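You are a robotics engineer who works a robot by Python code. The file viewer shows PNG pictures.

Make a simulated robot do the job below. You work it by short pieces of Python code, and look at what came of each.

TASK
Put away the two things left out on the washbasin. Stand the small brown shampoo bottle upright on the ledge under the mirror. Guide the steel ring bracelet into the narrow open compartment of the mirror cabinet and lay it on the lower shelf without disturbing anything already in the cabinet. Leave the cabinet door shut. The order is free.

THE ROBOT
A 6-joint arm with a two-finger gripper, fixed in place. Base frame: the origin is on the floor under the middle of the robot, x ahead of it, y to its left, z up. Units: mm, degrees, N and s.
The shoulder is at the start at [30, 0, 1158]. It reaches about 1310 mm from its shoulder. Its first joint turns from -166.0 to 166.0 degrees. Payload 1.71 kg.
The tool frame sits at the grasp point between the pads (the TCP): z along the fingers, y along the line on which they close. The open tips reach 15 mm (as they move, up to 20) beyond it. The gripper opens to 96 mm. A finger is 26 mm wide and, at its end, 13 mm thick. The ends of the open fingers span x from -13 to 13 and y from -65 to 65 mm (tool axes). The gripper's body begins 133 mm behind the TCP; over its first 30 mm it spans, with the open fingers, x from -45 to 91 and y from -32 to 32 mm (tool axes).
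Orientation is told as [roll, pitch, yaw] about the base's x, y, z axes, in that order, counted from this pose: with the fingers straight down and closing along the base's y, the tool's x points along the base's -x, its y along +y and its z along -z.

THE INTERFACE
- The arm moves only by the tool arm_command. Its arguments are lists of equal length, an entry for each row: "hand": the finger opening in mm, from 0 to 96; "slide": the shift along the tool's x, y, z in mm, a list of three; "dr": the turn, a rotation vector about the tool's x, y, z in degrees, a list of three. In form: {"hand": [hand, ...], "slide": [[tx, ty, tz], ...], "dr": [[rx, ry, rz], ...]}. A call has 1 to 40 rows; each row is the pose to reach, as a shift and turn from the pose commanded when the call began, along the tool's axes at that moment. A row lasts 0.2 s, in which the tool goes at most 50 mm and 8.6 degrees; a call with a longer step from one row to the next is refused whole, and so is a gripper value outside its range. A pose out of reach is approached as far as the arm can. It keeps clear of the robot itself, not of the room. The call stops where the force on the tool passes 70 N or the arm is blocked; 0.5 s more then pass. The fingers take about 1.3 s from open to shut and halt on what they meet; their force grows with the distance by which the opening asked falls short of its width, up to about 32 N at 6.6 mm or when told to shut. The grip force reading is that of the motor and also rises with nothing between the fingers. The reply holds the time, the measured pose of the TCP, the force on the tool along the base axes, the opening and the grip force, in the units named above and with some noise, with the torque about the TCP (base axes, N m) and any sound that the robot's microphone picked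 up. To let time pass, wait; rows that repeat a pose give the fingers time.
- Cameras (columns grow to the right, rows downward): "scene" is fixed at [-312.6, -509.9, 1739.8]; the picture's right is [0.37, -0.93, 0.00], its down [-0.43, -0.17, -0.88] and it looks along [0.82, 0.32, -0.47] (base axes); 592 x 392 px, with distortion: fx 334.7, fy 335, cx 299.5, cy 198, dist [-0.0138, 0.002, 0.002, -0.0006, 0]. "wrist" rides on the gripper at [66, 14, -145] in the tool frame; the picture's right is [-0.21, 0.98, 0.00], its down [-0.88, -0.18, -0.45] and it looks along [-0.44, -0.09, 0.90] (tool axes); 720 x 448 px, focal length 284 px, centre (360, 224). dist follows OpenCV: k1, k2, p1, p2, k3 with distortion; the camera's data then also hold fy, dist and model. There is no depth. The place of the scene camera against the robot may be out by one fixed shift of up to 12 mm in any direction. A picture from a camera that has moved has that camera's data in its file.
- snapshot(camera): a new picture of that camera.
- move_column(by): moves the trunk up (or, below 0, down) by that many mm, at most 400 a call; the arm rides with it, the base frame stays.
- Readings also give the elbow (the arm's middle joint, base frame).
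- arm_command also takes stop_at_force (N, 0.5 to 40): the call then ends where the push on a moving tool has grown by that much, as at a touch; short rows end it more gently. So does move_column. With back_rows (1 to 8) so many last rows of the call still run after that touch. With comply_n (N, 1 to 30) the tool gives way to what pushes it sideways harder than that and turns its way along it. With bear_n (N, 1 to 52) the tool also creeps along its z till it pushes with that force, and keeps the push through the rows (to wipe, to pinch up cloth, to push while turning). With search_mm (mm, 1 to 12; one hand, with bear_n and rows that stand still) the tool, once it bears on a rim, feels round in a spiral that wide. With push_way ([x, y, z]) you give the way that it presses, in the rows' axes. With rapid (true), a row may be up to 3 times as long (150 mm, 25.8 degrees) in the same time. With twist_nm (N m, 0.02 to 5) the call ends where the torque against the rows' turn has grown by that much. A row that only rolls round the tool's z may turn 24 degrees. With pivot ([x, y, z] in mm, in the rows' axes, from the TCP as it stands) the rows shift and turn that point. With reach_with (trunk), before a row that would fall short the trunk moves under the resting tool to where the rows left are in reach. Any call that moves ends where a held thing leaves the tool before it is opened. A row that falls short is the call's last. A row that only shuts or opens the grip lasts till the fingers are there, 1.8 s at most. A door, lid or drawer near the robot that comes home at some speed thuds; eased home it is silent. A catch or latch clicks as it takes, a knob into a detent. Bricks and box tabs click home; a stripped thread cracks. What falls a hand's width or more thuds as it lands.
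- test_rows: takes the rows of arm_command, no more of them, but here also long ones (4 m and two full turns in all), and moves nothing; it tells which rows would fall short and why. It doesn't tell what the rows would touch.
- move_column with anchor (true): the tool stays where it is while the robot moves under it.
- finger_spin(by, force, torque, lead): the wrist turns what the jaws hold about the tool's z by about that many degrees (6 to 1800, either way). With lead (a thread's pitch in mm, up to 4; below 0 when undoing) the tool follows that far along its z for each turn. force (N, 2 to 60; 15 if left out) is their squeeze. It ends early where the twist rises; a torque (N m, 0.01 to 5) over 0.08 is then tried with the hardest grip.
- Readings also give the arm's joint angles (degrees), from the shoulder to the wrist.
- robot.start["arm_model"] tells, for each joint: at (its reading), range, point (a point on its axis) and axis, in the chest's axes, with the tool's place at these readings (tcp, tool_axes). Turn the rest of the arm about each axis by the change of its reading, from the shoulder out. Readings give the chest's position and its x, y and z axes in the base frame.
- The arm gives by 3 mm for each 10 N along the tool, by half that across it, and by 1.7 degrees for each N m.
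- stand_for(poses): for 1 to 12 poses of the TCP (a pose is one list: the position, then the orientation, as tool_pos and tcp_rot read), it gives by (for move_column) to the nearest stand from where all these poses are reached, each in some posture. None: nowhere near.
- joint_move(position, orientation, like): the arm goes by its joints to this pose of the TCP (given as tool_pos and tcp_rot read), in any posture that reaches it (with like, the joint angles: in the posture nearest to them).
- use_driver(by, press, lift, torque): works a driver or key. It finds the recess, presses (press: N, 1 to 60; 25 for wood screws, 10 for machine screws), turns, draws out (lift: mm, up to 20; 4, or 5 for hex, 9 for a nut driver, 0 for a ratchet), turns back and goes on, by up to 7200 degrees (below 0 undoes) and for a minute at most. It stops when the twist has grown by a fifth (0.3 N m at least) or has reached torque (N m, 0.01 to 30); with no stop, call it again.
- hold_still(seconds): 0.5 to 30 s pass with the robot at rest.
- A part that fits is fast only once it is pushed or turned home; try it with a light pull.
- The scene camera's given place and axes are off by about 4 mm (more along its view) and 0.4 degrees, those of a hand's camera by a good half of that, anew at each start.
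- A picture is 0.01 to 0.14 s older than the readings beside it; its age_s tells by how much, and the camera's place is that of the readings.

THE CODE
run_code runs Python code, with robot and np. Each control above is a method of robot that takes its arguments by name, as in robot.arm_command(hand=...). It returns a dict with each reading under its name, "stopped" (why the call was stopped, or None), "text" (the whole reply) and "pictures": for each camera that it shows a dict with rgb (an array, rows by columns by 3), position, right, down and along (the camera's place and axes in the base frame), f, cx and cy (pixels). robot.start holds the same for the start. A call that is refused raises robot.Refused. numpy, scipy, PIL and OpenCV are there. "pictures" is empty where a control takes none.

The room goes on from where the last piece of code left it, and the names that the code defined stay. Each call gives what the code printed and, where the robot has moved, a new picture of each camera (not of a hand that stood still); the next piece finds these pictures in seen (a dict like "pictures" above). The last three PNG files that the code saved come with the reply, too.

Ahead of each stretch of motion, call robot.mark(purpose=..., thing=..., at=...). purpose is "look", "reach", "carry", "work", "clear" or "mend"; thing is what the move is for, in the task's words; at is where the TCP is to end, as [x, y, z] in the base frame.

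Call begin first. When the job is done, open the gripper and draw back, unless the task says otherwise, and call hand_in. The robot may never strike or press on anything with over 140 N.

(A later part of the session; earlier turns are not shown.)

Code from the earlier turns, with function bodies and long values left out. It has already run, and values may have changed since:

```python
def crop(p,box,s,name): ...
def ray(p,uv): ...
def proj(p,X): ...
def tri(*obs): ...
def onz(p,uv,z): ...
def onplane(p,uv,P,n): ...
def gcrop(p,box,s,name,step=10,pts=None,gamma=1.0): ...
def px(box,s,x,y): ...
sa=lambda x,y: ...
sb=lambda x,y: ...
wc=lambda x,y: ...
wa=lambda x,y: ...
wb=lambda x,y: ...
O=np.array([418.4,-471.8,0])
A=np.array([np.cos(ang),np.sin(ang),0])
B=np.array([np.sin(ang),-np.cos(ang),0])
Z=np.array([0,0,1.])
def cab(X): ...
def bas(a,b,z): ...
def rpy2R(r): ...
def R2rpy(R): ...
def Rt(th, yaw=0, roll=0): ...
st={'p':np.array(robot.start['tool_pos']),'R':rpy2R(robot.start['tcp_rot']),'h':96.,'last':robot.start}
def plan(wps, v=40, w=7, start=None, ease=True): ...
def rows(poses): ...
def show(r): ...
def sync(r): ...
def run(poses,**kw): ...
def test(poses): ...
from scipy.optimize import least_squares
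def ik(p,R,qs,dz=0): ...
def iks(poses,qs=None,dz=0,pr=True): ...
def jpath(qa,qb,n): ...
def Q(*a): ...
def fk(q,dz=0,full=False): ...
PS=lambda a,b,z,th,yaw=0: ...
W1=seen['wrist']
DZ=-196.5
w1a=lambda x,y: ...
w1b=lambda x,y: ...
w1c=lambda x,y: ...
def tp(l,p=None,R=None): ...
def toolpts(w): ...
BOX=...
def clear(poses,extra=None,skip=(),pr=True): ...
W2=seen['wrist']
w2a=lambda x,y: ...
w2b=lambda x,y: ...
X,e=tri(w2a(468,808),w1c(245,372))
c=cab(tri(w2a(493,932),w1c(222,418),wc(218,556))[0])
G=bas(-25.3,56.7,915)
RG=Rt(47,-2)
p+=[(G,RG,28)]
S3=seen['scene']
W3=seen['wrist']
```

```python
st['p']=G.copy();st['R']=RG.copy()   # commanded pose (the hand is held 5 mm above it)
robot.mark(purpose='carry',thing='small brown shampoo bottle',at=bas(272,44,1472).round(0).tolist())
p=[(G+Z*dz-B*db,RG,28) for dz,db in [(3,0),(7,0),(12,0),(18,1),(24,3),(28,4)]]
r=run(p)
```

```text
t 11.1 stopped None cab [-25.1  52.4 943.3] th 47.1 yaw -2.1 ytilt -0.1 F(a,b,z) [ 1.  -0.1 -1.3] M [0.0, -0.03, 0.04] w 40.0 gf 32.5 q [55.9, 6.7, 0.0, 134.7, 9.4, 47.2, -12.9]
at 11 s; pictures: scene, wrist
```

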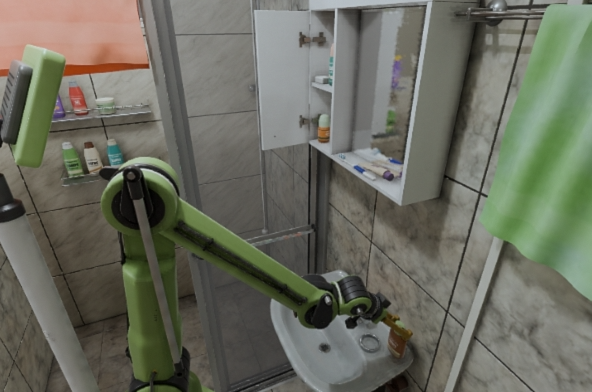

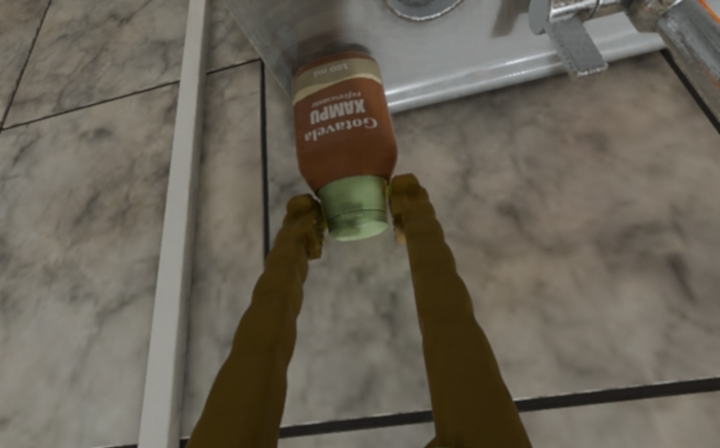

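```python
S4=seen['scene'];W4=seen['wrist']
# bottle points in tool frame
bp=[]
for z,wa_,wb_ in[(815,30,19),(850,31,19),(880,31,19),(899,21,15),(926,17,13)]:
    for t in np.arange(0,6.28,.4):
        c_,s_=np.cos(t),np.sin(t);bp.append(bas(-27+wa_*np.sign(c_)*abs(c_)**.8,56.7+wb_*np.sign(s_)*abs(s_)**.8,z))
BP=(np.array(bp)-np.array([440.7,-530.1,920.3]))@rpy2R([0.1,-43.2,-46.5])
print('tap top',[cab(tri(*o)[0]) for o in [[(W2,(672,178)),w1c(1040,640)]]])
for wp in [
 [(bas(15,45,1090),Rt(47,-6),28),(bas(130,10,1180),Rt(47,-10),28),(bas(235,-55,1290),Rt(47,-6),28),(bas(270,-62,1440),Rt(47,-2),28),(bas(272,-35,1502),Rt(47,-2),28)],
 [(bas(20,45,1090),Rt(47,-10),28),(bas(140,15,1180),Rt(47,-20),28),(bas(240,-55,1290),Rt(47,-12),28),(bas(270,-62,1440),Rt(47,-4),28),(bas(272,-35,1502),Rt(47,-2),28)]]:
    p3=plan(wp,v=36);_=iks(p3,dz=DZ);test(p3);_=clear([(a,b,40) for a,b,c in p3],BP)
```

```text
tap top [array([142.4,  -9.6, 999.2])]
1 [-24.7  52.6 958.5] [ 56.   5. 124.   9.  47. -13.]
2 [-21.1  52.  988.3] [ 56.   2. 122.   8.  47. -11.]
3 [ -12.8   50.5 1023.2] [ 54.  -1. 120.   6.  47.  -8.]
4 [  -1.5   48.4 1054.9] [ 53.  -4. 118.   4.  47.  -5.]
5 [  11.4   45.8 1083.1] [ 51.  -6. 116.   1.  46.  -1.]
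6 [  27.9   42.  1107.3] [ 49.  -8. 115.  -2.  46.   4.]
7 [  53.2   35.3 1128. ] [ 45. -10. 113.  -6.  47.   9.]
8 [  83.    26.5 1147.1] [ 41. -11. 112. -10.  47.  16.]
9 [ 112.7   16.7 1166.3] [ 37. -12. 111. -15.  49.  23.]
10 [ 138.1    6.3 1187.2] [ 33. -14. 109. -18.  50.  28.]
11 [ 163.2   -8.4 1208.4] [ 30. -15. 107. -20.  51.  31.]
12 [ 188.   -25.4 1229.8] [ 26. -17. 106. -22.  52.  34.]
13 [ 210.4  -41.3 1252.3] [ 23. -18. 104. -24.  53.  37.]
14 [ 228.3  -52.4 1276.7] [ 20. -18. 101. -25.  53.  39.]
15 [ 240.5  -56.3 1304.1] [ 19. -18.  97. -26.  54.  40.]
16 [ 251.   -58.6 1335.9] [ 18. -17.  93. -26.  54.  41.]
17 [ 259.9  -60.4 1370.5] [ 17. -16.  88. -26.  54.  41.]
18 [ 266.5  -61.6 1405.7] [ 16. -15.  82. -26.  54.  40.]
19 [ 270.   -62.  1439.4] [ 16. -14.  77. -25.  53.  39.]
20 [ 271.4  -53.2 1471. ] [ 16. -11.  71. -25.  53.  39.]
21 [ 271.9  -40.6 1492.8] [ 17.  -9.  66. -25.  53.  38.]
22 [ 272.  -35. 1502.] [ 17.  -8.  63. -24.  53.  38.]
22 every row is in reach
{'bottom': (29.3, 21, [58.0, -2.0, 90.0]), 'divider': (18.9, 22, [-13.0, 37.0, 15.0]), 'shelf': (55.9, 22, [-13.0, 34.0, -15.0]), 'wall': (43.1, 1, [-13.0, 37.0, 15.0]), 'tap': (40.2, 8, [73.0, 29.0, 76.0])}
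1 [-24.2  52.6 958.4] [ 56.   5. 124.   9.  47. -12.]
2 [-19.7  52.  988.1] [ 55.   2. 122.   7.  47.  -9.]
3 [ -10.5   50.5 1022.8] [ 53.  -1. 120.   3.  47.  -4.]
4 [   1.7   48.3 1054.4] [ 51.  -4. 118.  -0.  46.   1.]
5 [  15.7   45.8 1082.5] [ 49.  -6. 116.  -4.  47.   7.]
6 [  33.2   42.5 1106.5] [ 46.  -7. 114.  -9.  47.  14.]
7 [  59.2   37.1 1127. ] [ 42.  -9. 113. -14.  48.  22.]
8 [  89.7   30.1 1145.7] [ 38. -10. 111. -20.  50.  30.]
9 [ 120.    21.8 1164.5] [ 33. -10. 109. -25.  53.  39.]
10 [ 145.7   12.5 1185.1] [ 29. -11. 107. -28.  55.  44.]
11 [ 170.2   -2.2 1206.4] [ 26. -13. 105. -29.  56.  46.]
12 [ 194.4  -20.8 1228. ] [ 23. -14. 104. -30.  57.  47.]
13 [ 216.1  -38.8 1250.7] [ 20. -16. 102. -31.  57.  49.]
14 [ 233.2  -51.7 1275.3] [ 17. -17. 100. -31.  58.  49.]
15 [ 244.4  -56.2 1302.7] [ 16. -17.  96. -31.  57.  49.]
16 [ 253.5  -58.6 1334.7] [ 16. -16.  92. -30.  57.  48.]
17 [ 261.2  -60.4 1369.6] [ 15. -15.  87. -29.  56.  46.]
18 [ 266.8  -61.6 1405.2] [ 15. -14.  82. -28.  55.  45.]
19 [ 270.   -62.  1439.2] [ 15. -13.  76. -27.  55.  42.]
20 [ 271.4  -53.2 1471. ] [ 16. -11.  70. -26.  54.  41.]
21 [ 271.9  -40.6 1492.8] [ 17.  -9.  65. -25.  53.  39.]
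22 [ 272.  -35. 1502.] [ 17.  -8.  63. -24.  53.  38.]
22 every row is in reach
{'bottom': (29.3, 21, [58.0, -2.0, 90.0]), 'divider': (18.9, 22, [-13.0, 37.0, 15.0]), 'shelf': (55.9, 22, [-13.0, 34.0, -15.0]), 'wall': (42.7, 2, [-13.0, 37.0, 15.0]), 'tap': (36.6, 8, [78.0, 28.0, 71.0])}
at 11 s; pictures: scene, wrist
```

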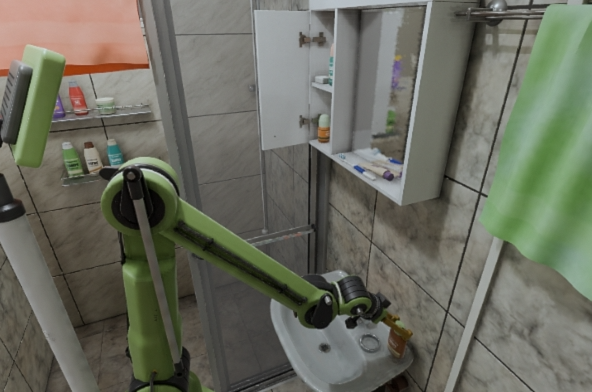

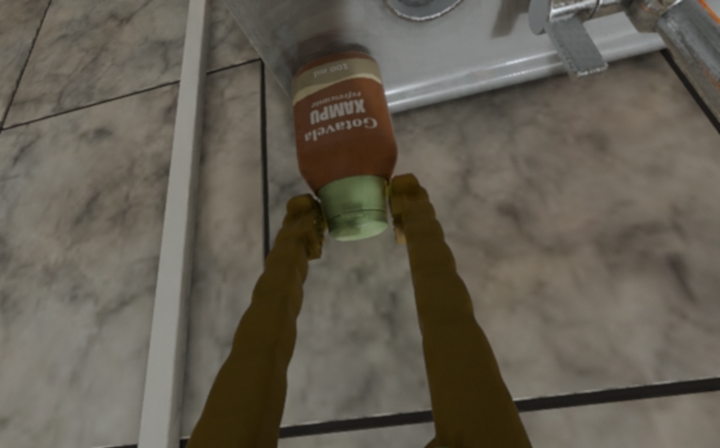

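```python
wp=[(bas(12,45,1095),Rt(47,-6),28),(bas(130,10,1188),Rt(47,-10),28),(bas(235,-57,1290),Rt(47,-6),28),(bas(268,-64,1440),Rt(47,-2),28),(bas(271,-38,1503),Rt(47,-2),28)]
p3=plan(wp,v=32);_=clear([(a,b,40) for a,b,c in p3],BP)
t=robot.test_rows(**rows(p3))['text'];print(len(p3),t)
if t.startswith('every'): r=run(p3)
```

```text
{'bottom': (32.2, 23, [58.0, -2.0, 90.0]), 'divider': (21.7, 24, [-13.0, 37.0, 15.0]), 'shelf': (57.5, 24, [-13.0, 35.0, -5.0]), 'wall': (43.1, 1, [-13.0, 37.0, 15.0]), 'tap': (48.4, 9, [73.0, 29.0, 76.0])}
24 every row is in reach
t 16.5 stopped None cab [ 268.4  -37.6 1503.8] th 46.8 yaw -2.2 ytilt 0.1 F(a,b,z) [-0.8  0.1 -2.6] M [0.0, 0.0, 0.0] w 40.0 gf 31.6 q [17.6, -8.0, 0.0, 58.8, -24.4, 52.3, 37.7]
at 16 s; pictures: scene, wrist
```

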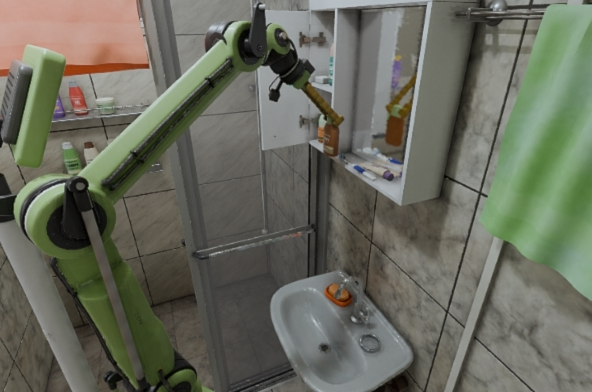

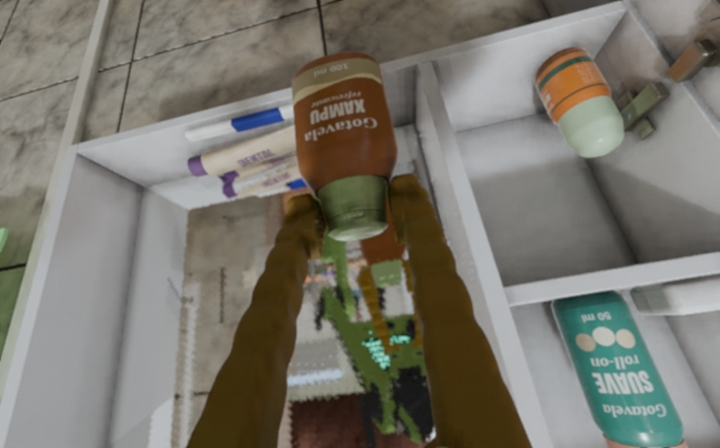

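```python
S5=seen['scene'];W5=seen['wrist']
gcrop(W5,(380,0,720,320),3,'a.png',step=20,gamma=.8)
gcrop(W5,(50,60,350,260),4,'b.png',step=20,gamma=.8)
gcrop(W5,(500,0,700,180),6,'c.png',step=20,gamma=.8)
```

```text
at 16 s; pictures: a.png, b.png, c.png
```

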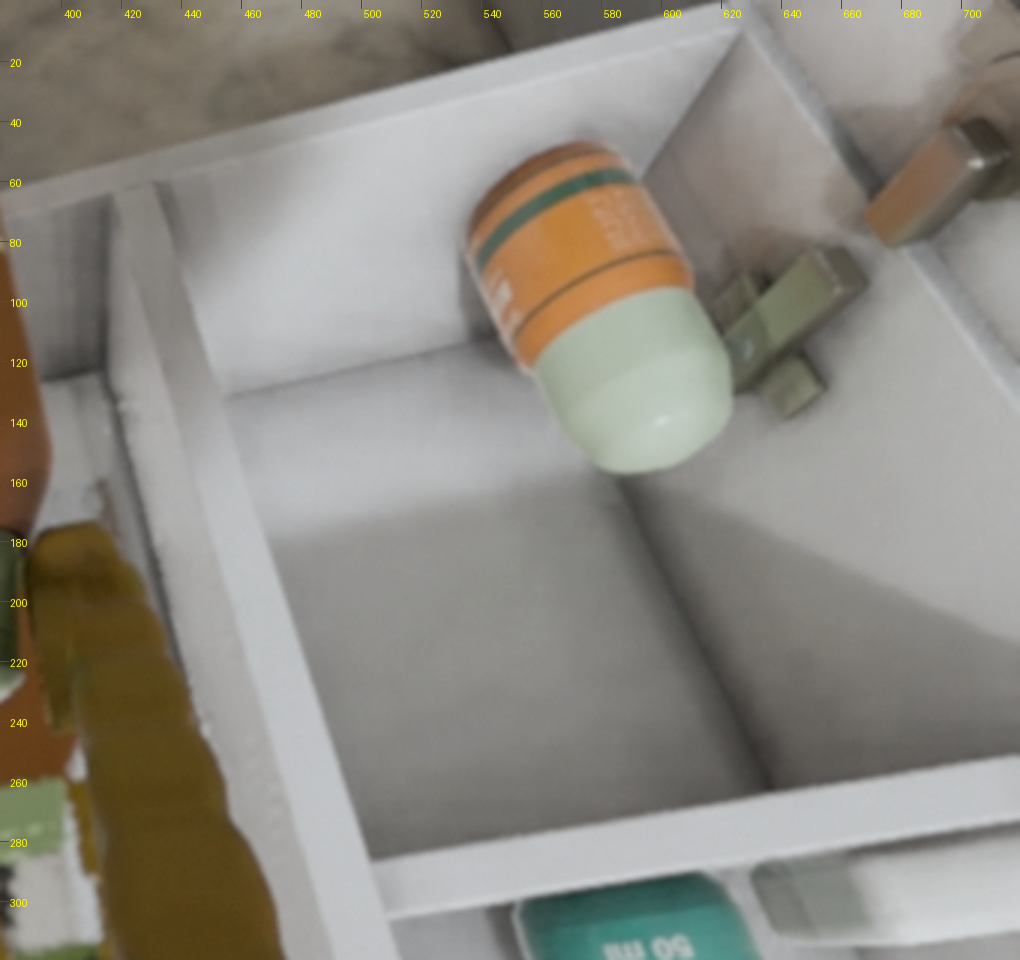

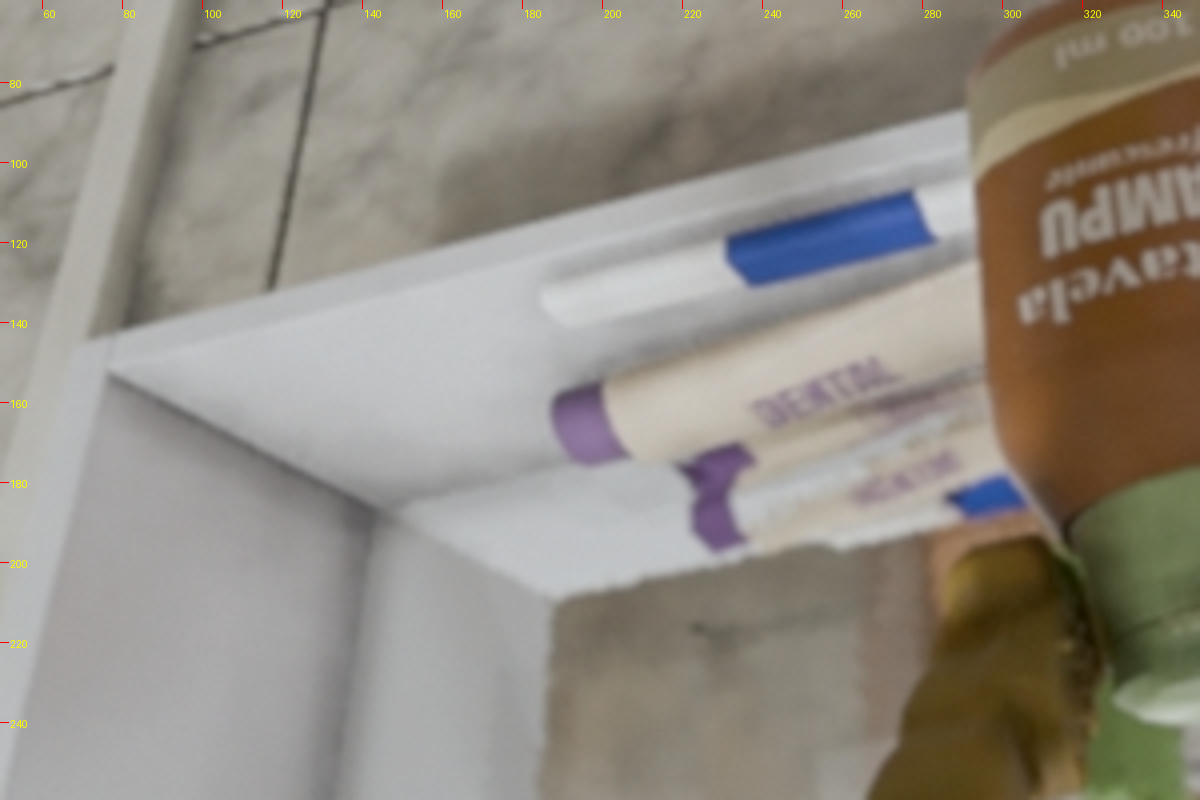

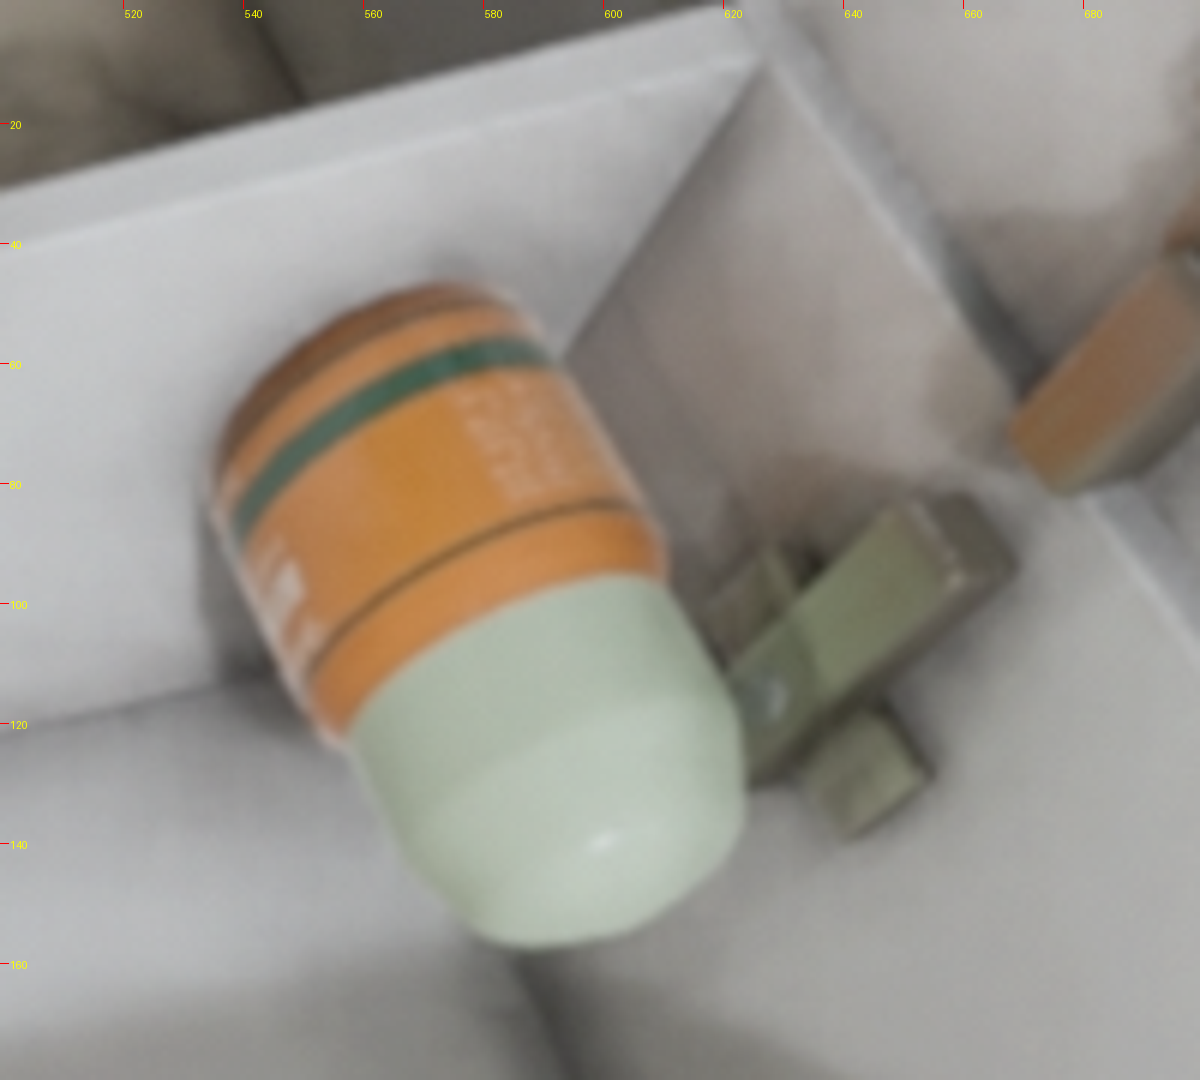

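```python
w5a=lambda x,y:(W5,px((380,0),3,x,y));w5b=lambda x,y:(W5,px((50,60),4,x,y));w5c=lambda x,y:(W5,px((500,0),6,x,y))
for n,o in [('front right',[w5b(108,372),w1a(285,160),wa(232,103)]),('back right',[w5b(378,512),w1a(192,465),wa(150,287)]),
  ('divider front',[w5a(113,193),wa(1035,580)]),('divider back',[w5a(105,372),wa(915,703)]),
  ('blue a',[w5b(750,285),w1b(75,207),wa(636,397)]),('blue b',[w5b(933,240),w1b(278,297),wa(745,460)]),('tube cap',[w5b(605,390),wa(470,368)])]:
    X,e=tri(*o);print(n,cab(X),e)
for zz in (1364,1367):
  print(zz)
  for n,q in dict(fr=w5b(108,372),br=w5b(378,512),divf=w5a(113,193),divf2=w5a(160,181),divb=w5a(105,372),lf=w5c(762,57),lside=w5c(565,355),back1=w5a(228,396),back2=w5c(215,688),edge=w5c(0,252),
     deo1=w5c(215,480),deo2=w5c(270,370),deo3=w5c(350,310),deo4=w5c(440,282),deo5=w5c(505,298)).items(): print('  ',n,cab(onz(*q,zz)))
print('shelf',[cab(onplane(*w5a(*q),bas(0,3,0),B)) for q in [(372,862),(388,918),(1015,757),(1015,822)]])
```

```text
front right [ 1.1000e+00 -1.1000e+00  1.3643e+03] [1.5, 1.2, 0.4]
back right [1.1000e+00 7.1900e+01 1.3654e+03] [1.0, 1.0, 0.6]
divider front [ 333.4    6.7 1358.5] [1.5, 1.5]
divider back [ 330.1   80.8 1360.7] [1.4, 1.4]
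blue a [ 159.1   16.2 1371.4] [1.6, 1.2, 0.6]
blue b [ 205.1   16.8 1371.6] [1.7, 1.2, 0.5]
tube cap [ 105.5   36.4 1372.3] [0.9, 0.9]
1364
   fr [   2.    -2.8 1364. ]
   br [3.000e-01 7.210e+01 1.364e+03]
   divf [ 331.1   -0.  1364. ]
   divf2 [3.441e+02 2.000e-01 1.364e+03]
   divb [ 328.4   74.6 1364. ]
   lf [4.913e+02 1.100e+00 1.364e+03]
   lside [ 491.6   44.9 1364. ]
   back1 [ 375.8  106.2 1364. ]
   back2 [ 464.7  108.8 1364. ]
   edge [ 3.972e+02 -3.000e-01  1.364e+03]
   deo1 [ 444.2   53.2 1364. ]
   deo2 [ 444.5   32.8 1364. ]
   deo3 [ 452.4   25.3 1364. ]
   deo4 [ 464.    24.4 1364. ]
   deo5 [ 475.8   30.5 1364. ]
1367
   fr [   6.3   -5.5 1367. ]
   br [   4.6   68.2 1367. ]
   divf [ 330.5   -2.8 1367. ]
   divf2 [ 343.3   -2.6 1367. ]
   divb [ 327.8   70.8 1367. ]
   lf [ 488.3   -1.7 1367. ]
   lside [ 488.5   41.5 1367. ]
   back1 [ 374.5  101.9 1367. ]
   back2 [ 462.1  104.4 1367. ]
   edge [ 395.5   -3.1 1367. ]
   deo1 [ 441.9   49.6 1367. ]
   deo2 [ 442.1   29.6 1367. ]
   deo3 [ 449.9   22.1 1367. ]
   deo4 [ 461.4   21.3 1367. ]
   deo5 [ 472.9   27.3 1367. ]
shelf [array([ 343.4,    3. , 1550.3]), array([ 343.1,    3. , 1561.2]), array([ 457.7,    3. , 1550.3]), array([ 452. ,    3. , 1561.4])]
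at 16 s; pictures: none, as the robot has not moved
```

```python
sync(st['last'])
BOX.update(bottom=(-12,503,-1,120,1353,1365),mirror=(0,330,72,120,1355,1800),divider=(329,343,-1,120,1355,1800),lside=(490,503,-1,120,1355,1800),shelf=(343,490,2,120,1550,1562),
  back=(343,490,106,120,1355,1800),deo=(443,483,23,63,1365,1460),brush=(108,298,2,22,1365,1385),tube=(88,228,30,68,1365,1390),door=(482,505,-175,0,1352,1772))
robot.mark(purpose='carry',thing='small brown shampoo bottle',at=bas(275,45,1470).round(0).tolist())
p=plan([(bas(274,25,1502),Rt(47,-2),28),(bas(275,44,1496),Rt(47,-2),28),(bas(275,45,1481),Rt(47,-2),28)],v=18)
_=clear([(a,b,40) for a,b,c in p],BP);test(p);r=run(p)
```

```text
{'bottom': (10.6, 8, [59.0, 13.0, 89.0]), 'mirror': (6.0, 8, [-13.0, 37.0, 15.0]), 'divider': (17.0, 7, [13.0, 37.0, 15.0]), 'shelf': (36.3, 6, [-13.0, 31.0, -55.0]), 'wall': (51.0, 8, [-13.0, 37.0, 15.0]), 'back': (51.0, 8, [-13.0, 37.0, 15.0]), 'brush': (3.5, 7, [86.0, 2.0, 64.0]), 'tube': (15.9, 8, [73.0, -31.0, 76.0])}
8 every row is in reach
t 19.0 stopped None cab [ 276.8   44.6 1481.2] th 46.8 yaw -2.1 ytilt 0.1 F(a,b,z) [ 0.5 -0.3 -1.9] M [0.02, -0.01, 0.0] w 40.0 gf 31.3 q [21.0, -0.6, 0.0, 62.4, -21.8, 51.2, 33.6]
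at 19 s; pictures: scene, wrist
```

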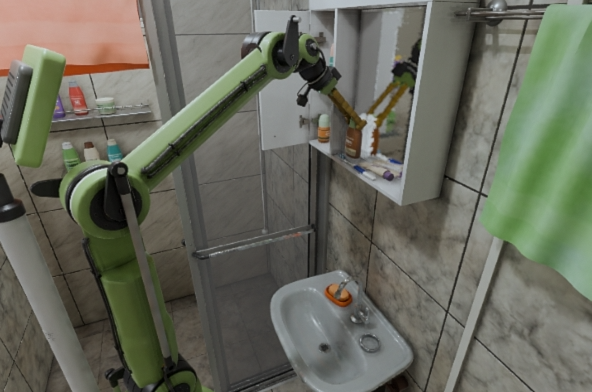

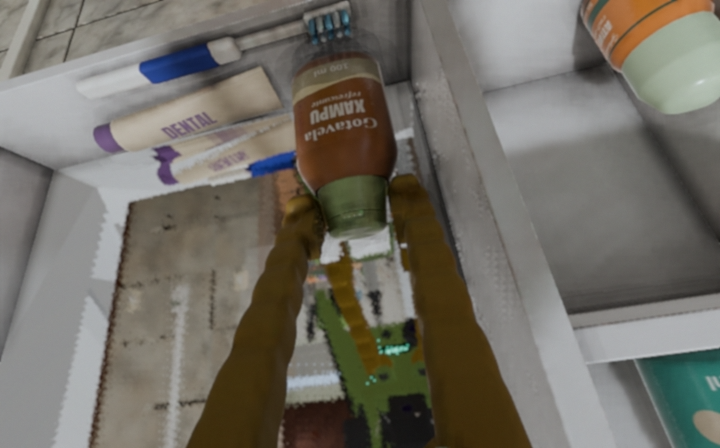

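```python
S6=seen['scene'];W6=seen['wrist']
gcrop(W6,(230,0,440,130),5,'a.png',gamma=.7,pts=[bas(276+30*np.cos(t),45+19*np.sin(t),1365) for t in np.arange(3.14,6.3,.3)])
gcrop(S6,(325,105,395,185),10,'b.png',gamma=.7)
w6=lambda u,v:(W6,(u,v))
for n,o in [('blue a',[w6(153,83),w5b(750,285),w1b(75,207)]),('blue b',[w6(219,66),w5b(933,240),w1b(278,297)]),('tube end f',[w6(261,68),w1b(325,340),wa(768,510)]),('divider back',[w6(411,80),w5a(105,372),wa(915,703)])]:
    X,e=tri(*o);print(n,cab(X),e)
```

```text
blue a [ 159.2   14.8 1371.2] [2.0, 0.5, 2.4]
blue b [ 205.3   15.7 1371.3] [1.6, 0.7, 2.2]
tube end f [ 226.9   32.1 1364. ] [2.9, 1.0, 2.2]
divider back [ 330.3   80.2 1359.4] [2.5, 1.0, 2.5]
at 19 s; pictures: a.png, b.png
```

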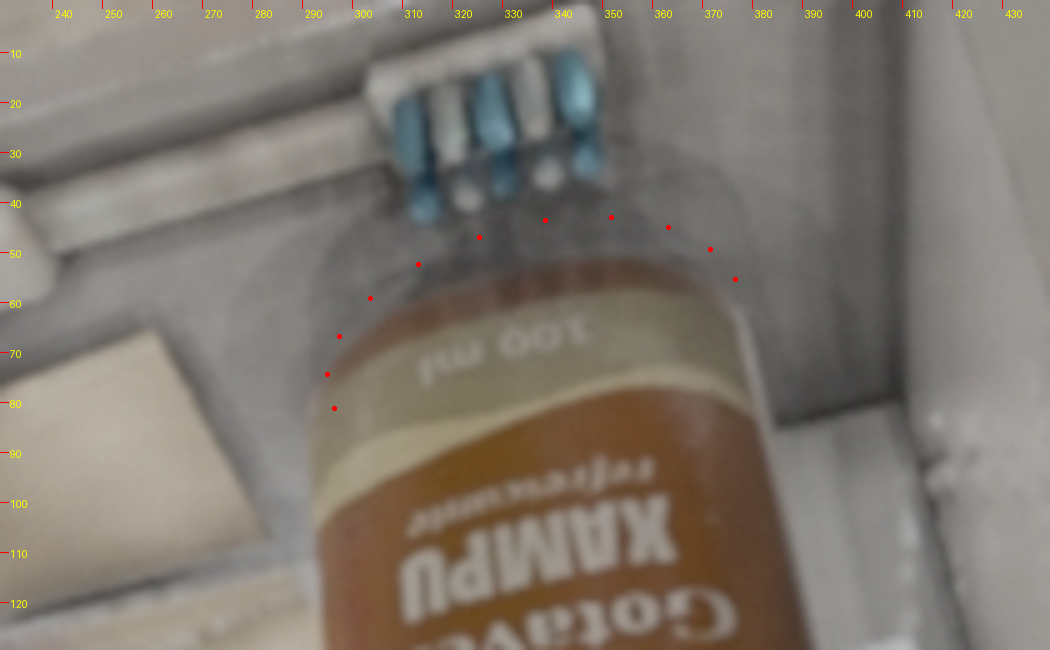

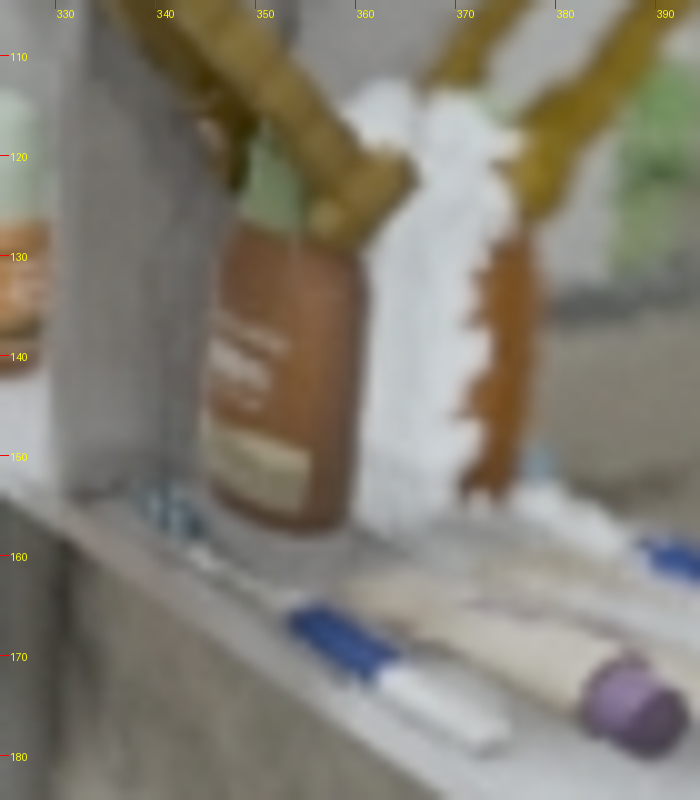

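```python
sync(st['last'])
P=st['p'].copy();Rr=Rt(46.9,-2)
p=[(P-Z*d-A*min(d/8,1)*0.8,Rr,28) for d in (3,6,8,10,11.5,13,14.5,16,17.5,19)]
r=run(p,stop_at_force=3);print(r['text'])
```

```text
t 20.7 stopped stopped in row 6: the force on the tool changed by as much as was asked; the commanded pose now lies on the row's line, as far along as the tool got cab [ 276.5   43.1 1469.9] th 47.0 yaw -1.6 ytilt -0.3 F(a,b,z) [-1.6  0.9  1.6] M [-0.02, -0.09, -0.05] w 40.0 gf 32.5 q [21.0, -1.3, 0.0, 63.7, -21.8, 51.2, 33.0]
t: 20.7
tool_pos: [643.0, -304.8, 1469.9]
tcp_rot: [-0.4, -43.0, -45.8]
ft_force: [-0.5, -1.8, 1.6]
moment: [-0.02, -0.09, -0.05]
gripper_width: 40.0
gripper_force: 32.5
joint angles: [21.0, -1.3, 0.0, 63.7, -21.8, 51.2, 33.0]
elbow: [19.5, 4.5, 1459.5]
joints allow a turn about the tool's z of: [140.0, -200.0]
trunk travel left (down, up): [-128.0, 262.0]
chest position: [13.9, -0.1, 961.2]
chest axes: [[0.9999, 0.0, -0.0156], [0.0, 1.0, 0.0001], [0.0156, -0.0001, 0.9999]]
stopped in row 6: the force on the tool changed by as much as was asked; the commanded pose now lies on the row's line, as far along as the tool got
at 21 s; pictures: scene, wrist
```

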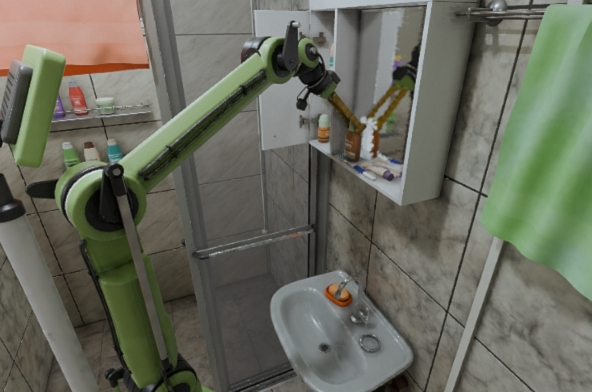

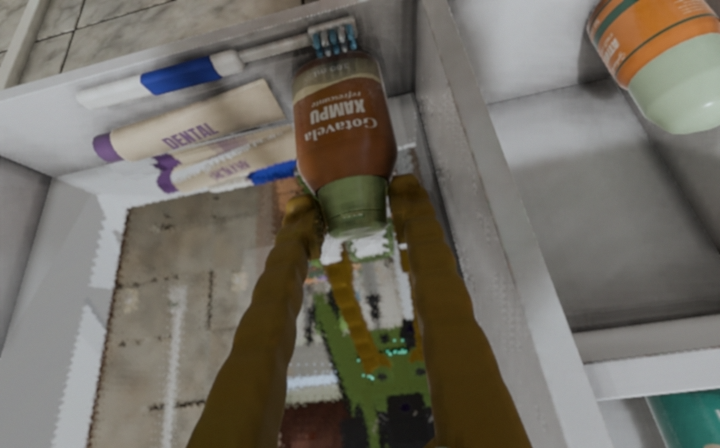

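```python
P=st['p'].copy();Rr=st['R'].copy()
robot.mark(purpose='clear',thing='small brown shampoo bottle',at=bas(272,-45,1485).round(0).tolist())
p=[(P,Rr,54)]+plan([(bas(275.5,22,1486),Rt(47,-2),54),(bas(274,-15,1495),Rt(47,-2),54),(bas(272,-45,1485),Rt(47,-2),54)],v=22,start=(P,Rr,54))
_=clear(p);r=run(p)
```

```text
{'mirror': (7.9, 1, [-13.0, 44.0, 15.0]), 'divider': (8.6, 1, [13.0, 44.0, 15.0]), 'shelf': (35.6, 2, [-13.0, 32.0, -75.0]), 'wall': (52.9, 1, [-13.0, 44.0, 15.0]), 'back': (47.8, 1, [-13.0, 44.0, 15.0])}
t 23.1 stopped None cab [ 269.7  -44.7 1486.7] th 47.3 yaw -2.2 ytilt 0.2 F(a,b,z) [-0.7 -0.  -0.6] M [0.01, 0.0, 0.0] w 54.2 gf 0.0 q [17.1, -9.4, 0.0, 60.7, -24.4, 52.9, 38.2]
at 23 s; pictures: scene, wrist
```

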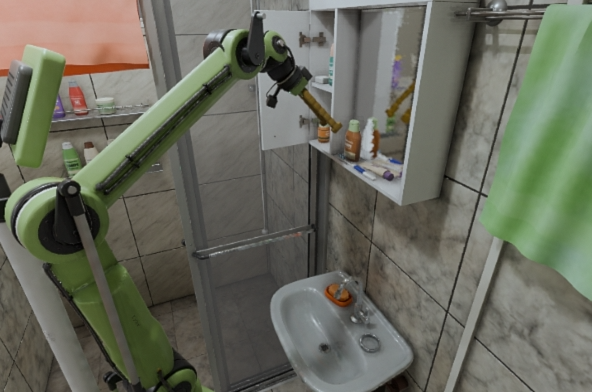

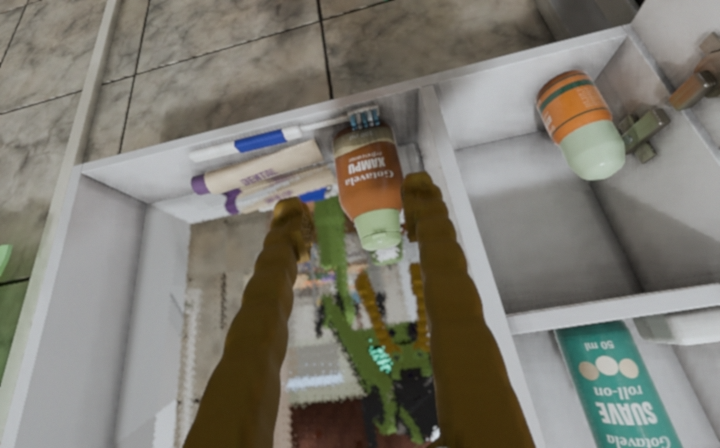

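```python
S7=seen['scene'];W7=seen['wrist']
gcrop(W2,(355,0,465,60),10,'a.png',gamma=.8)
gcrop(W3,(370,0,510,55),8,'b.png',gamma=.8)
gcrop(W1,(280,110,335,160),20,'c.png',gamma=1.0)
```

```text
at 23 s; pictures: a.png, b.png, c.png
```

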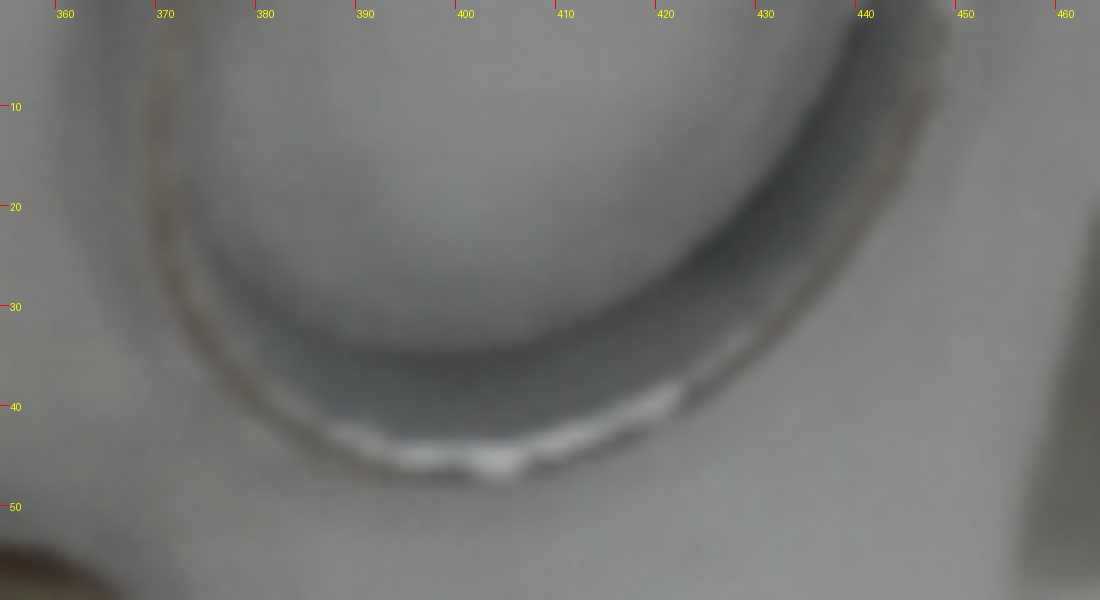

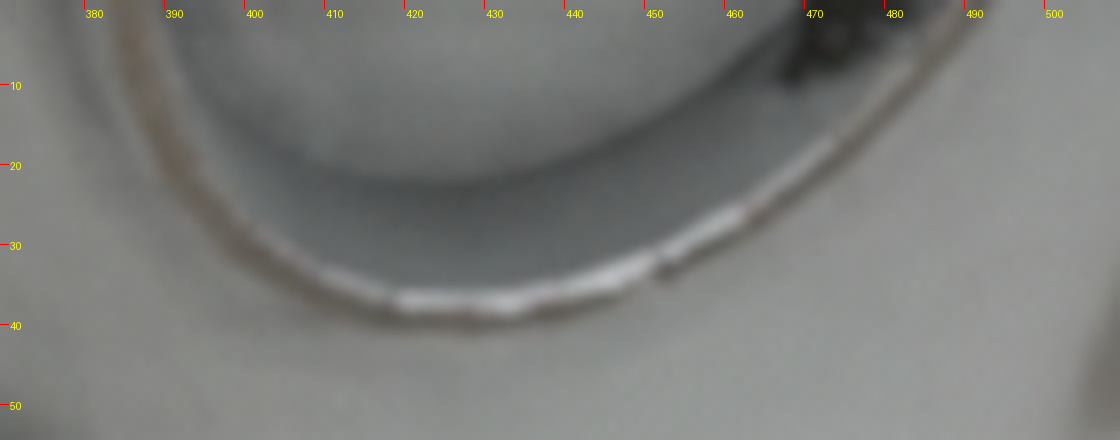

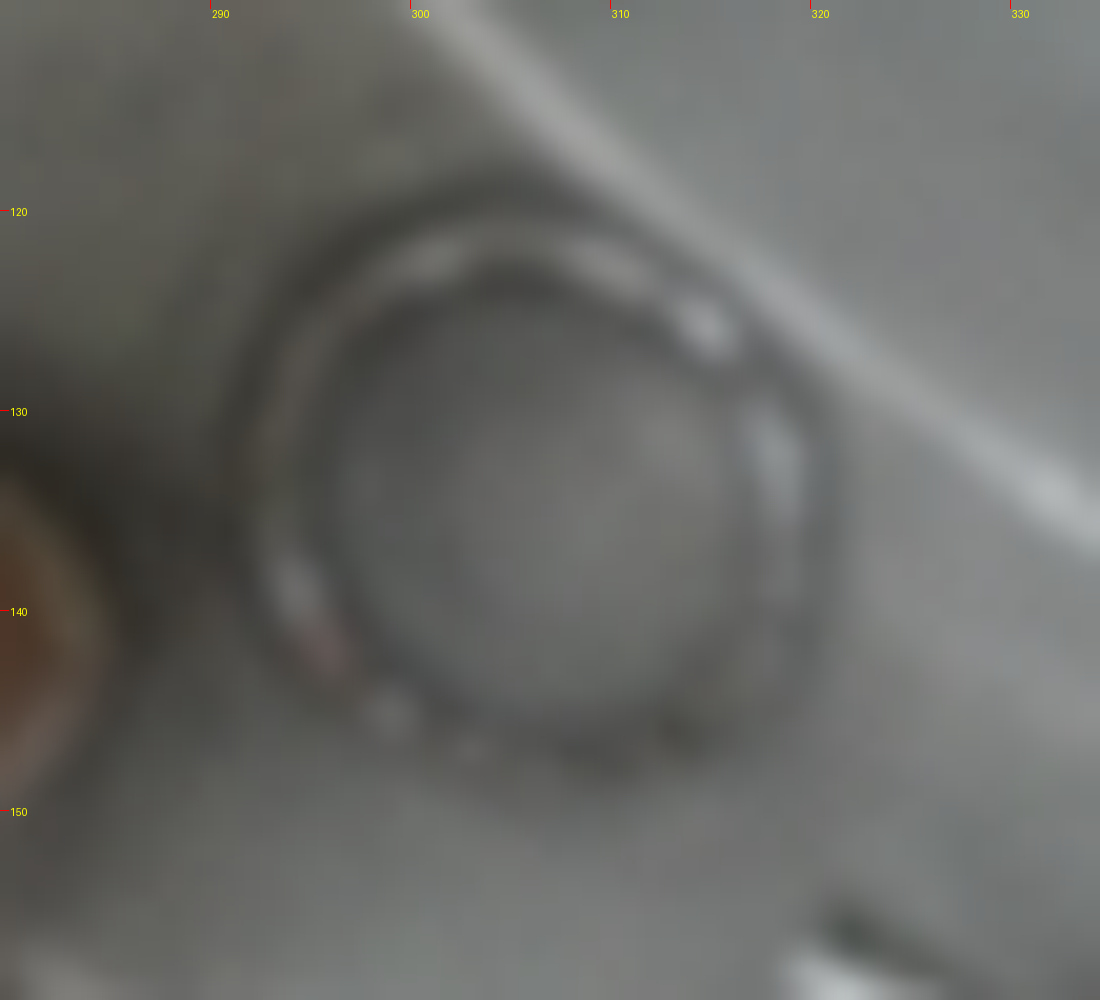

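```python
obs=[(W2,px((355,0),10,*q)) for q in [(168,60),(165,200),(215,345),(330,440),(490,462),(660,405),(800,290),(905,130),(925,40)]]
obs+=[(W3,px((370,0),8,*q)) for q in [(135,30),(175,165),(270,255),(420,305),(600,282),(760,205),(900,85),(960,20)]]
obs+=[(W1,px((280,110),20,*q)) for q in [(280,450),(295,590),(390,715),(700,740),(780,560),(775,440),(705,325),(600,265),(430,260),(320,340)]]
def f(x):
    return [(np.linalg.norm(cab(onz(p,uv,x[2]))[:2]*0+np.array([(onz(p,uv,x[2])-O)@A,(onz(p,uv,x[2])-O)@B])-x[:2])-x[3])*(0.4 if p is W1 else 1) for p,uv in obs]
s=least_squares(f,[38,5,825,32]);print(s.x.round(1),np.round(s.fun,1))
xr=s.x
low=[(W2,px((355,0),10,*q)) for q in [(300,330),(450,352),(600,320),(740,220),(850,30)]]+[(W3,px((370,0),8,*q)) for q in [(300,165),(450,183),(600,155),(740,65)]]
for zz in (810,813,816,819): print(zz,[round(float(np.linalg.norm(cab(onz(p,uv,zz))[:2]-xr[:2])),1) for p,uv in low])
for n,o in [('lever tip',[(W2,(511,89)),(W3,(621,104)),(W4,(591,72))]),('lever root',[(W2,(496,50)),(W3,(589,42)),(W4,(570,18))]),('knob end',[(W2,(481,44)),(W3,(559,31))])]:
    X,e=tri(*o);print(n,cab(X),e)
```

```text
[ 40.4   9.1 822.3  30.2] [ 0.1 -0.4 -0.5 -0.9 -1.1 -1.  -0.5  0.3 -0.2  0.2  0.9  0.3  0.   0.1
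  0.5  0.7  1.   0.7  0.8  0.5  0.3 -0.9 -0.5 -0.3 -0.3  0.2  0.7]
810 [28.6, 27.7, 28.7, 29.4, 28.9, 29.8, 29.3, 30.2, 30.0]
813 [27.2, 25.6, 26.3, 27.3, 27.5, 28.4, 27.3, 27.8, 27.5]
816 [25.9, 23.5, 23.9, 25.1, 26.2, 27.1, 25.4, 25.5, 25.1]
819 [24.7, 21.5, 21.5, 22.9, 25.0, 26.0, 23.4, 23.1, 22.6]
lever tip [ 97.1  26.6 903.5] [0.4, 1.0, 0.6]
lever root [ 95.8  21.4 871.3] [1.3, 1.8, 2.1]
knob end [ 92.   29.9 851.6] [0.6, 0.6]
at 23 s; pictures: none, as the robot has not moved
```

```python
sync(st['last'])
BOX.update(bottle=(244,308,24,64,1365,1477),knob=(88,130,12,50,830,908))
TH=50
for wp in [
 [(bas(262,-60,1420),Rt(48,-4),50),(bas(225,-50,1290),Rt(50,-8),44),(bas(115,-8,1140),Rt(54,-10),36),(bas(30,-8,1000),Rt(54,-6),28),(bas(10,-22,880),Rt(TH,-4),24)],
 [(bas(262,-60,1420),Rt(48,-4),50),(bas(225,-50,1290),Rt(50,-8),44),(bas(115,5,1140),Rt(56,-10),36),(bas(30,0,1000),Rt(56,-6),28),(bas(10,-22,880),Rt(TH,-4),24)]]:
    p4=plan(wp,v=40);_=iks(p4,dz=DZ);test(p4+plan([(bas(10,6,830),Rt(TH,-4),24)],start=p4[-1]));_=clear(p4)
```

```text
1 [ 268.6  -49.5 1472.2] [ 17. -11.  70. -25.  53.  39.]
2 [ 265.4  -57.5 1443.1] [ 16. -13.  75. -25.  54.  40.]
3 [ 259.8  -59.9 1406.9] [ 17. -14.  81. -25.  55.  41.]
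4 [ 251.6  -58.1 1370. ] [ 18. -15.  86. -25.  55.  41.]
5 [ 241.   -54.9 1333.4] [ 19. -16.  91. -25.  56.  40.]
6 [ 228.5  -51.  1298.6] [ 21. -17.  96. -24.  56.  39.]
7 [ 213.2  -45.4 1266.6] [ 23. -17. 100. -22.  56.  37.]
8 [ 193.   -35.6 1236.9] [ 26. -16. 103. -20.  56.  34.]
9 [ 169.7  -24.3 1208.4] [ 29. -15. 105. -17.  55.  30.]
10 [ 145.5  -14.3 1180. ] [ 33. -14. 108. -15.  55.  26.]
11 [ 122.5   -8.5 1150.7] [ 36. -13. 110. -13.  55.  23.]
12 [ 101.1   -8.  1120.1] [ 39. -12. 114. -10.  55.  19.]
13 [  78.4   -8.  1089. ] [ 42. -11. 117.  -7.  54.  14.]
14 [  56.6   -8.  1057.3] [ 45. -10. 120.  -4.  54.   9.]
15 [  38.8   -8.  1024.6] [ 48.  -7. 123.  -2.  53.   4.]
16 [ 27.5  -8.1 990.6] [ 49.  -5. 126.   0.  53.   1.]
17 [ 19.1 -10.9 955.1] [ 51.  -2. 129.   2.  52.  -1.]
18 [ 12.7 -15.9 918.2] [ 52.   2. 133.   3.  51.  -4.]
19 [ 10.4 -20.2 891.6] [ 53.   5. 135.   4.  50.  -5.]
20 [ 10. -22. 880.] [ 53.   6. 136.   4.  50.  -6.]
24 every row is in reach
{'bottom': (33.7, 4, [-13.0, 41.0, 15.0]), 'divider': (32.2, 1, [-13.0, 44.0, 15.0]), 'tap': (50.7, 14, [13.0, 33.0, 15.0]), 'knob': (48.2, 18, [-13.0, 30.0, 15.0]), 'brush': (36.6, 4, [-13.0, 41.0, 15.0]), 'bottle': (52.0, 1, [-13.0, 44.0, 15.0])}
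1 [ 268.6  -49.6 1472.1] [ 17. -11.  70. -25.  53.  39.]
2 [ 265.3  -57.6 1442.8] [ 16. -13.  75. -25.  54.  40.]
3 [ 259.7  -59.8 1406.3] [ 17. -14.  81. -25.  55.  41.]
4 [ 251.4  -58.1 1369.1] [ 18. -15.  87. -25.  55.  41.]
5 [ 240.6  -55.  1332.2] [ 19. -16.  92. -25.  56.  40.]
6 [ 228.   -51.  1297.4] [ 21. -17.  96. -24.  56.  39.]
7 [ 212.7  -44.2 1265.7] [ 23. -16. 100. -22.  56.  37.]
8 [ 192.6  -31.6 1236.3] [ 26. -15. 102. -19.  56.  33.]
9 [ 169.6  -16.7 1208.2] [ 30. -14. 104. -16.  56.  29.]
10 [ 145.7   -3.5 1180.2] [ 33. -12. 106. -14.  56.  25.]
11 [ 122.8    4.3 1151.2] [ 36. -11. 108. -12.  57.  22.]
12 [ 101.5    4.9 1120.6] [ 39. -10. 111.  -9.  57.  18.]
13 [  78.6    4.2 1089.4] [ 42.  -9. 115.  -7.  56.  13.]
14 [  56.7    3.  1057.4] [ 45.  -8. 118.  -4.  56.   8.]
15 [  38.7    1.4 1024.4] [ 48.  -6. 121.  -2.  55.   4.]
16 [ 2.750e+01 -7.000e-01  9.903e+02] [ 49.  -3. 124.   0.  55.   1.]
17 [ 19.   -5.6 954.8] [ 51.  -1. 128.   1.  53.  -1.]
18 [ 12.7 -13.1 918. ] [ 52.   2. 132.   3.  51.  -4.]
19 [ 10.3 -19.3 891.5] [ 53.   5. 135.   4.  50.  -5.]
20 [ 10. -22. 880.] [ 53.   6. 136.   4.  50.  -6.]
24 every row is in reach
{'bottom': (33.6, 4, [-13.0, 41.0, 15.0]), 'divider': (32.2, 1, [-13.0, 44.0, 15.0]), 'tap': (50.6, 14, [13.0, 33.0, 15.0]), 'knob': (47.9, 18, [-13.0, 30.0, 15.0]), 'brush': (36.6, 4, [-13.0, 41.0, 15.0]), 'bottle': (52.0, 1, [-13.0, 44.0, 15.0])}
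at 23 s; pictures: scene, wrist
```

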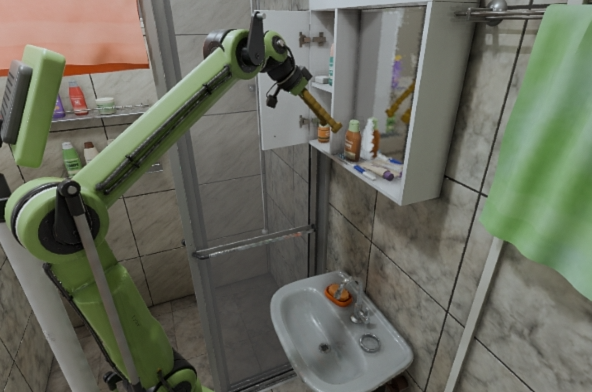

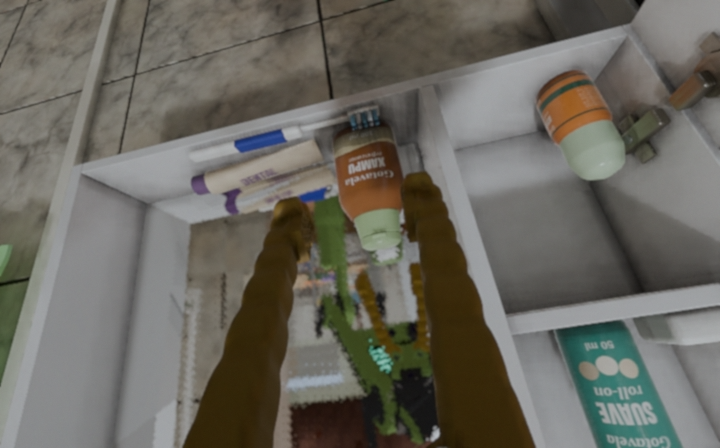

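```python
TH=52
wp=[(bas(262,-60,1420),Rt(48,-4),50),(bas(225,-50,1290),Rt(50,-8),44),(bas(115,-4,1140),Rt(54,-10),36),(bas(30,-6,1000),Rt(54,-6),28),(bas(10,-18,872),Rt(TH,-4),24)]
p4=plan(wp,v=40)
robot.mark(purpose='reach',thing='steel ring bracelet',at=bas(10,7,835).round(0).tolist())
t=robot.test_rows(**rows(p4))['text'];print(len(p4),t)
if t.startswith('every'): r=run(p4)
```

```text
20 every row is in reach
t 28.5 stopped None cab [  9.2 -17.5 873.3] th 51.9 yaw -4.1 ytilt -0.3 F(a,b,z) [0.6 0.6 0. ] M [0.01, 0.0, -0.02] w 24.5 gf 0.0 q [51.9, 7.6, 0.0, 145.5, 3.1, 51.4, -4.2]
at 29 s; pictures: scene, wrist
```

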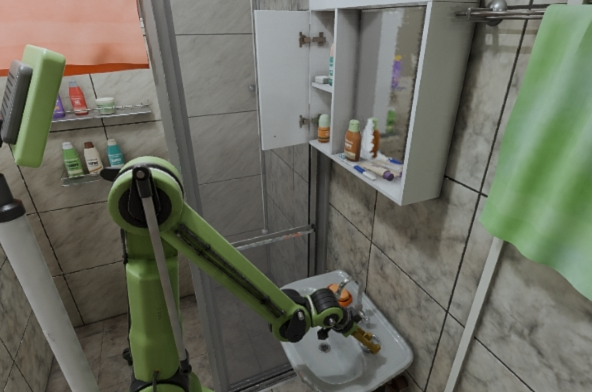

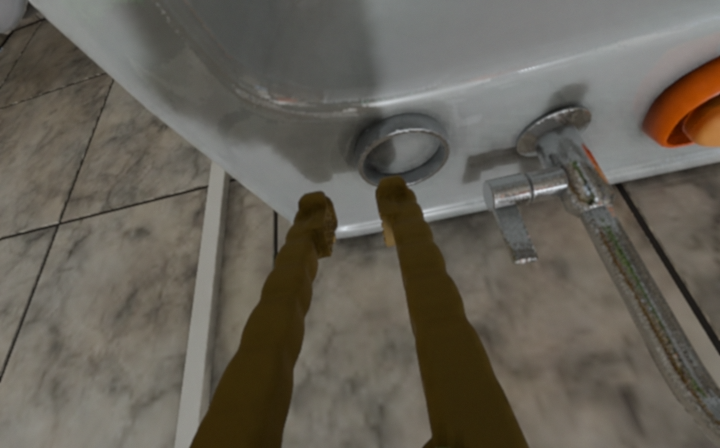

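```python
S8=seen['scene'];W8=seen['wrist'];sync(st['last'])
circ=lambda a,b,z,r:[bas(a+r*np.cos(t),b+r*np.sin(t),z) for t in np.arange(0,6.28,.35)]
gcrop(W8,(335,100,465,200),9,'a.png',gamma=.8)
gcrop(W8,(285,160,435,270),8,'b.png',gamma=.55,pts=tp([[0,0,0]]+[[x,y,z] for x in(-13,13) for y in(-12.2,12.2) for z in(0,20)]))
gcrop(S8,(335,305,400,365),14,'c.png',gamma=.7)
```

```text
at 29 s; pictures: a.png, b.png, c.png
```

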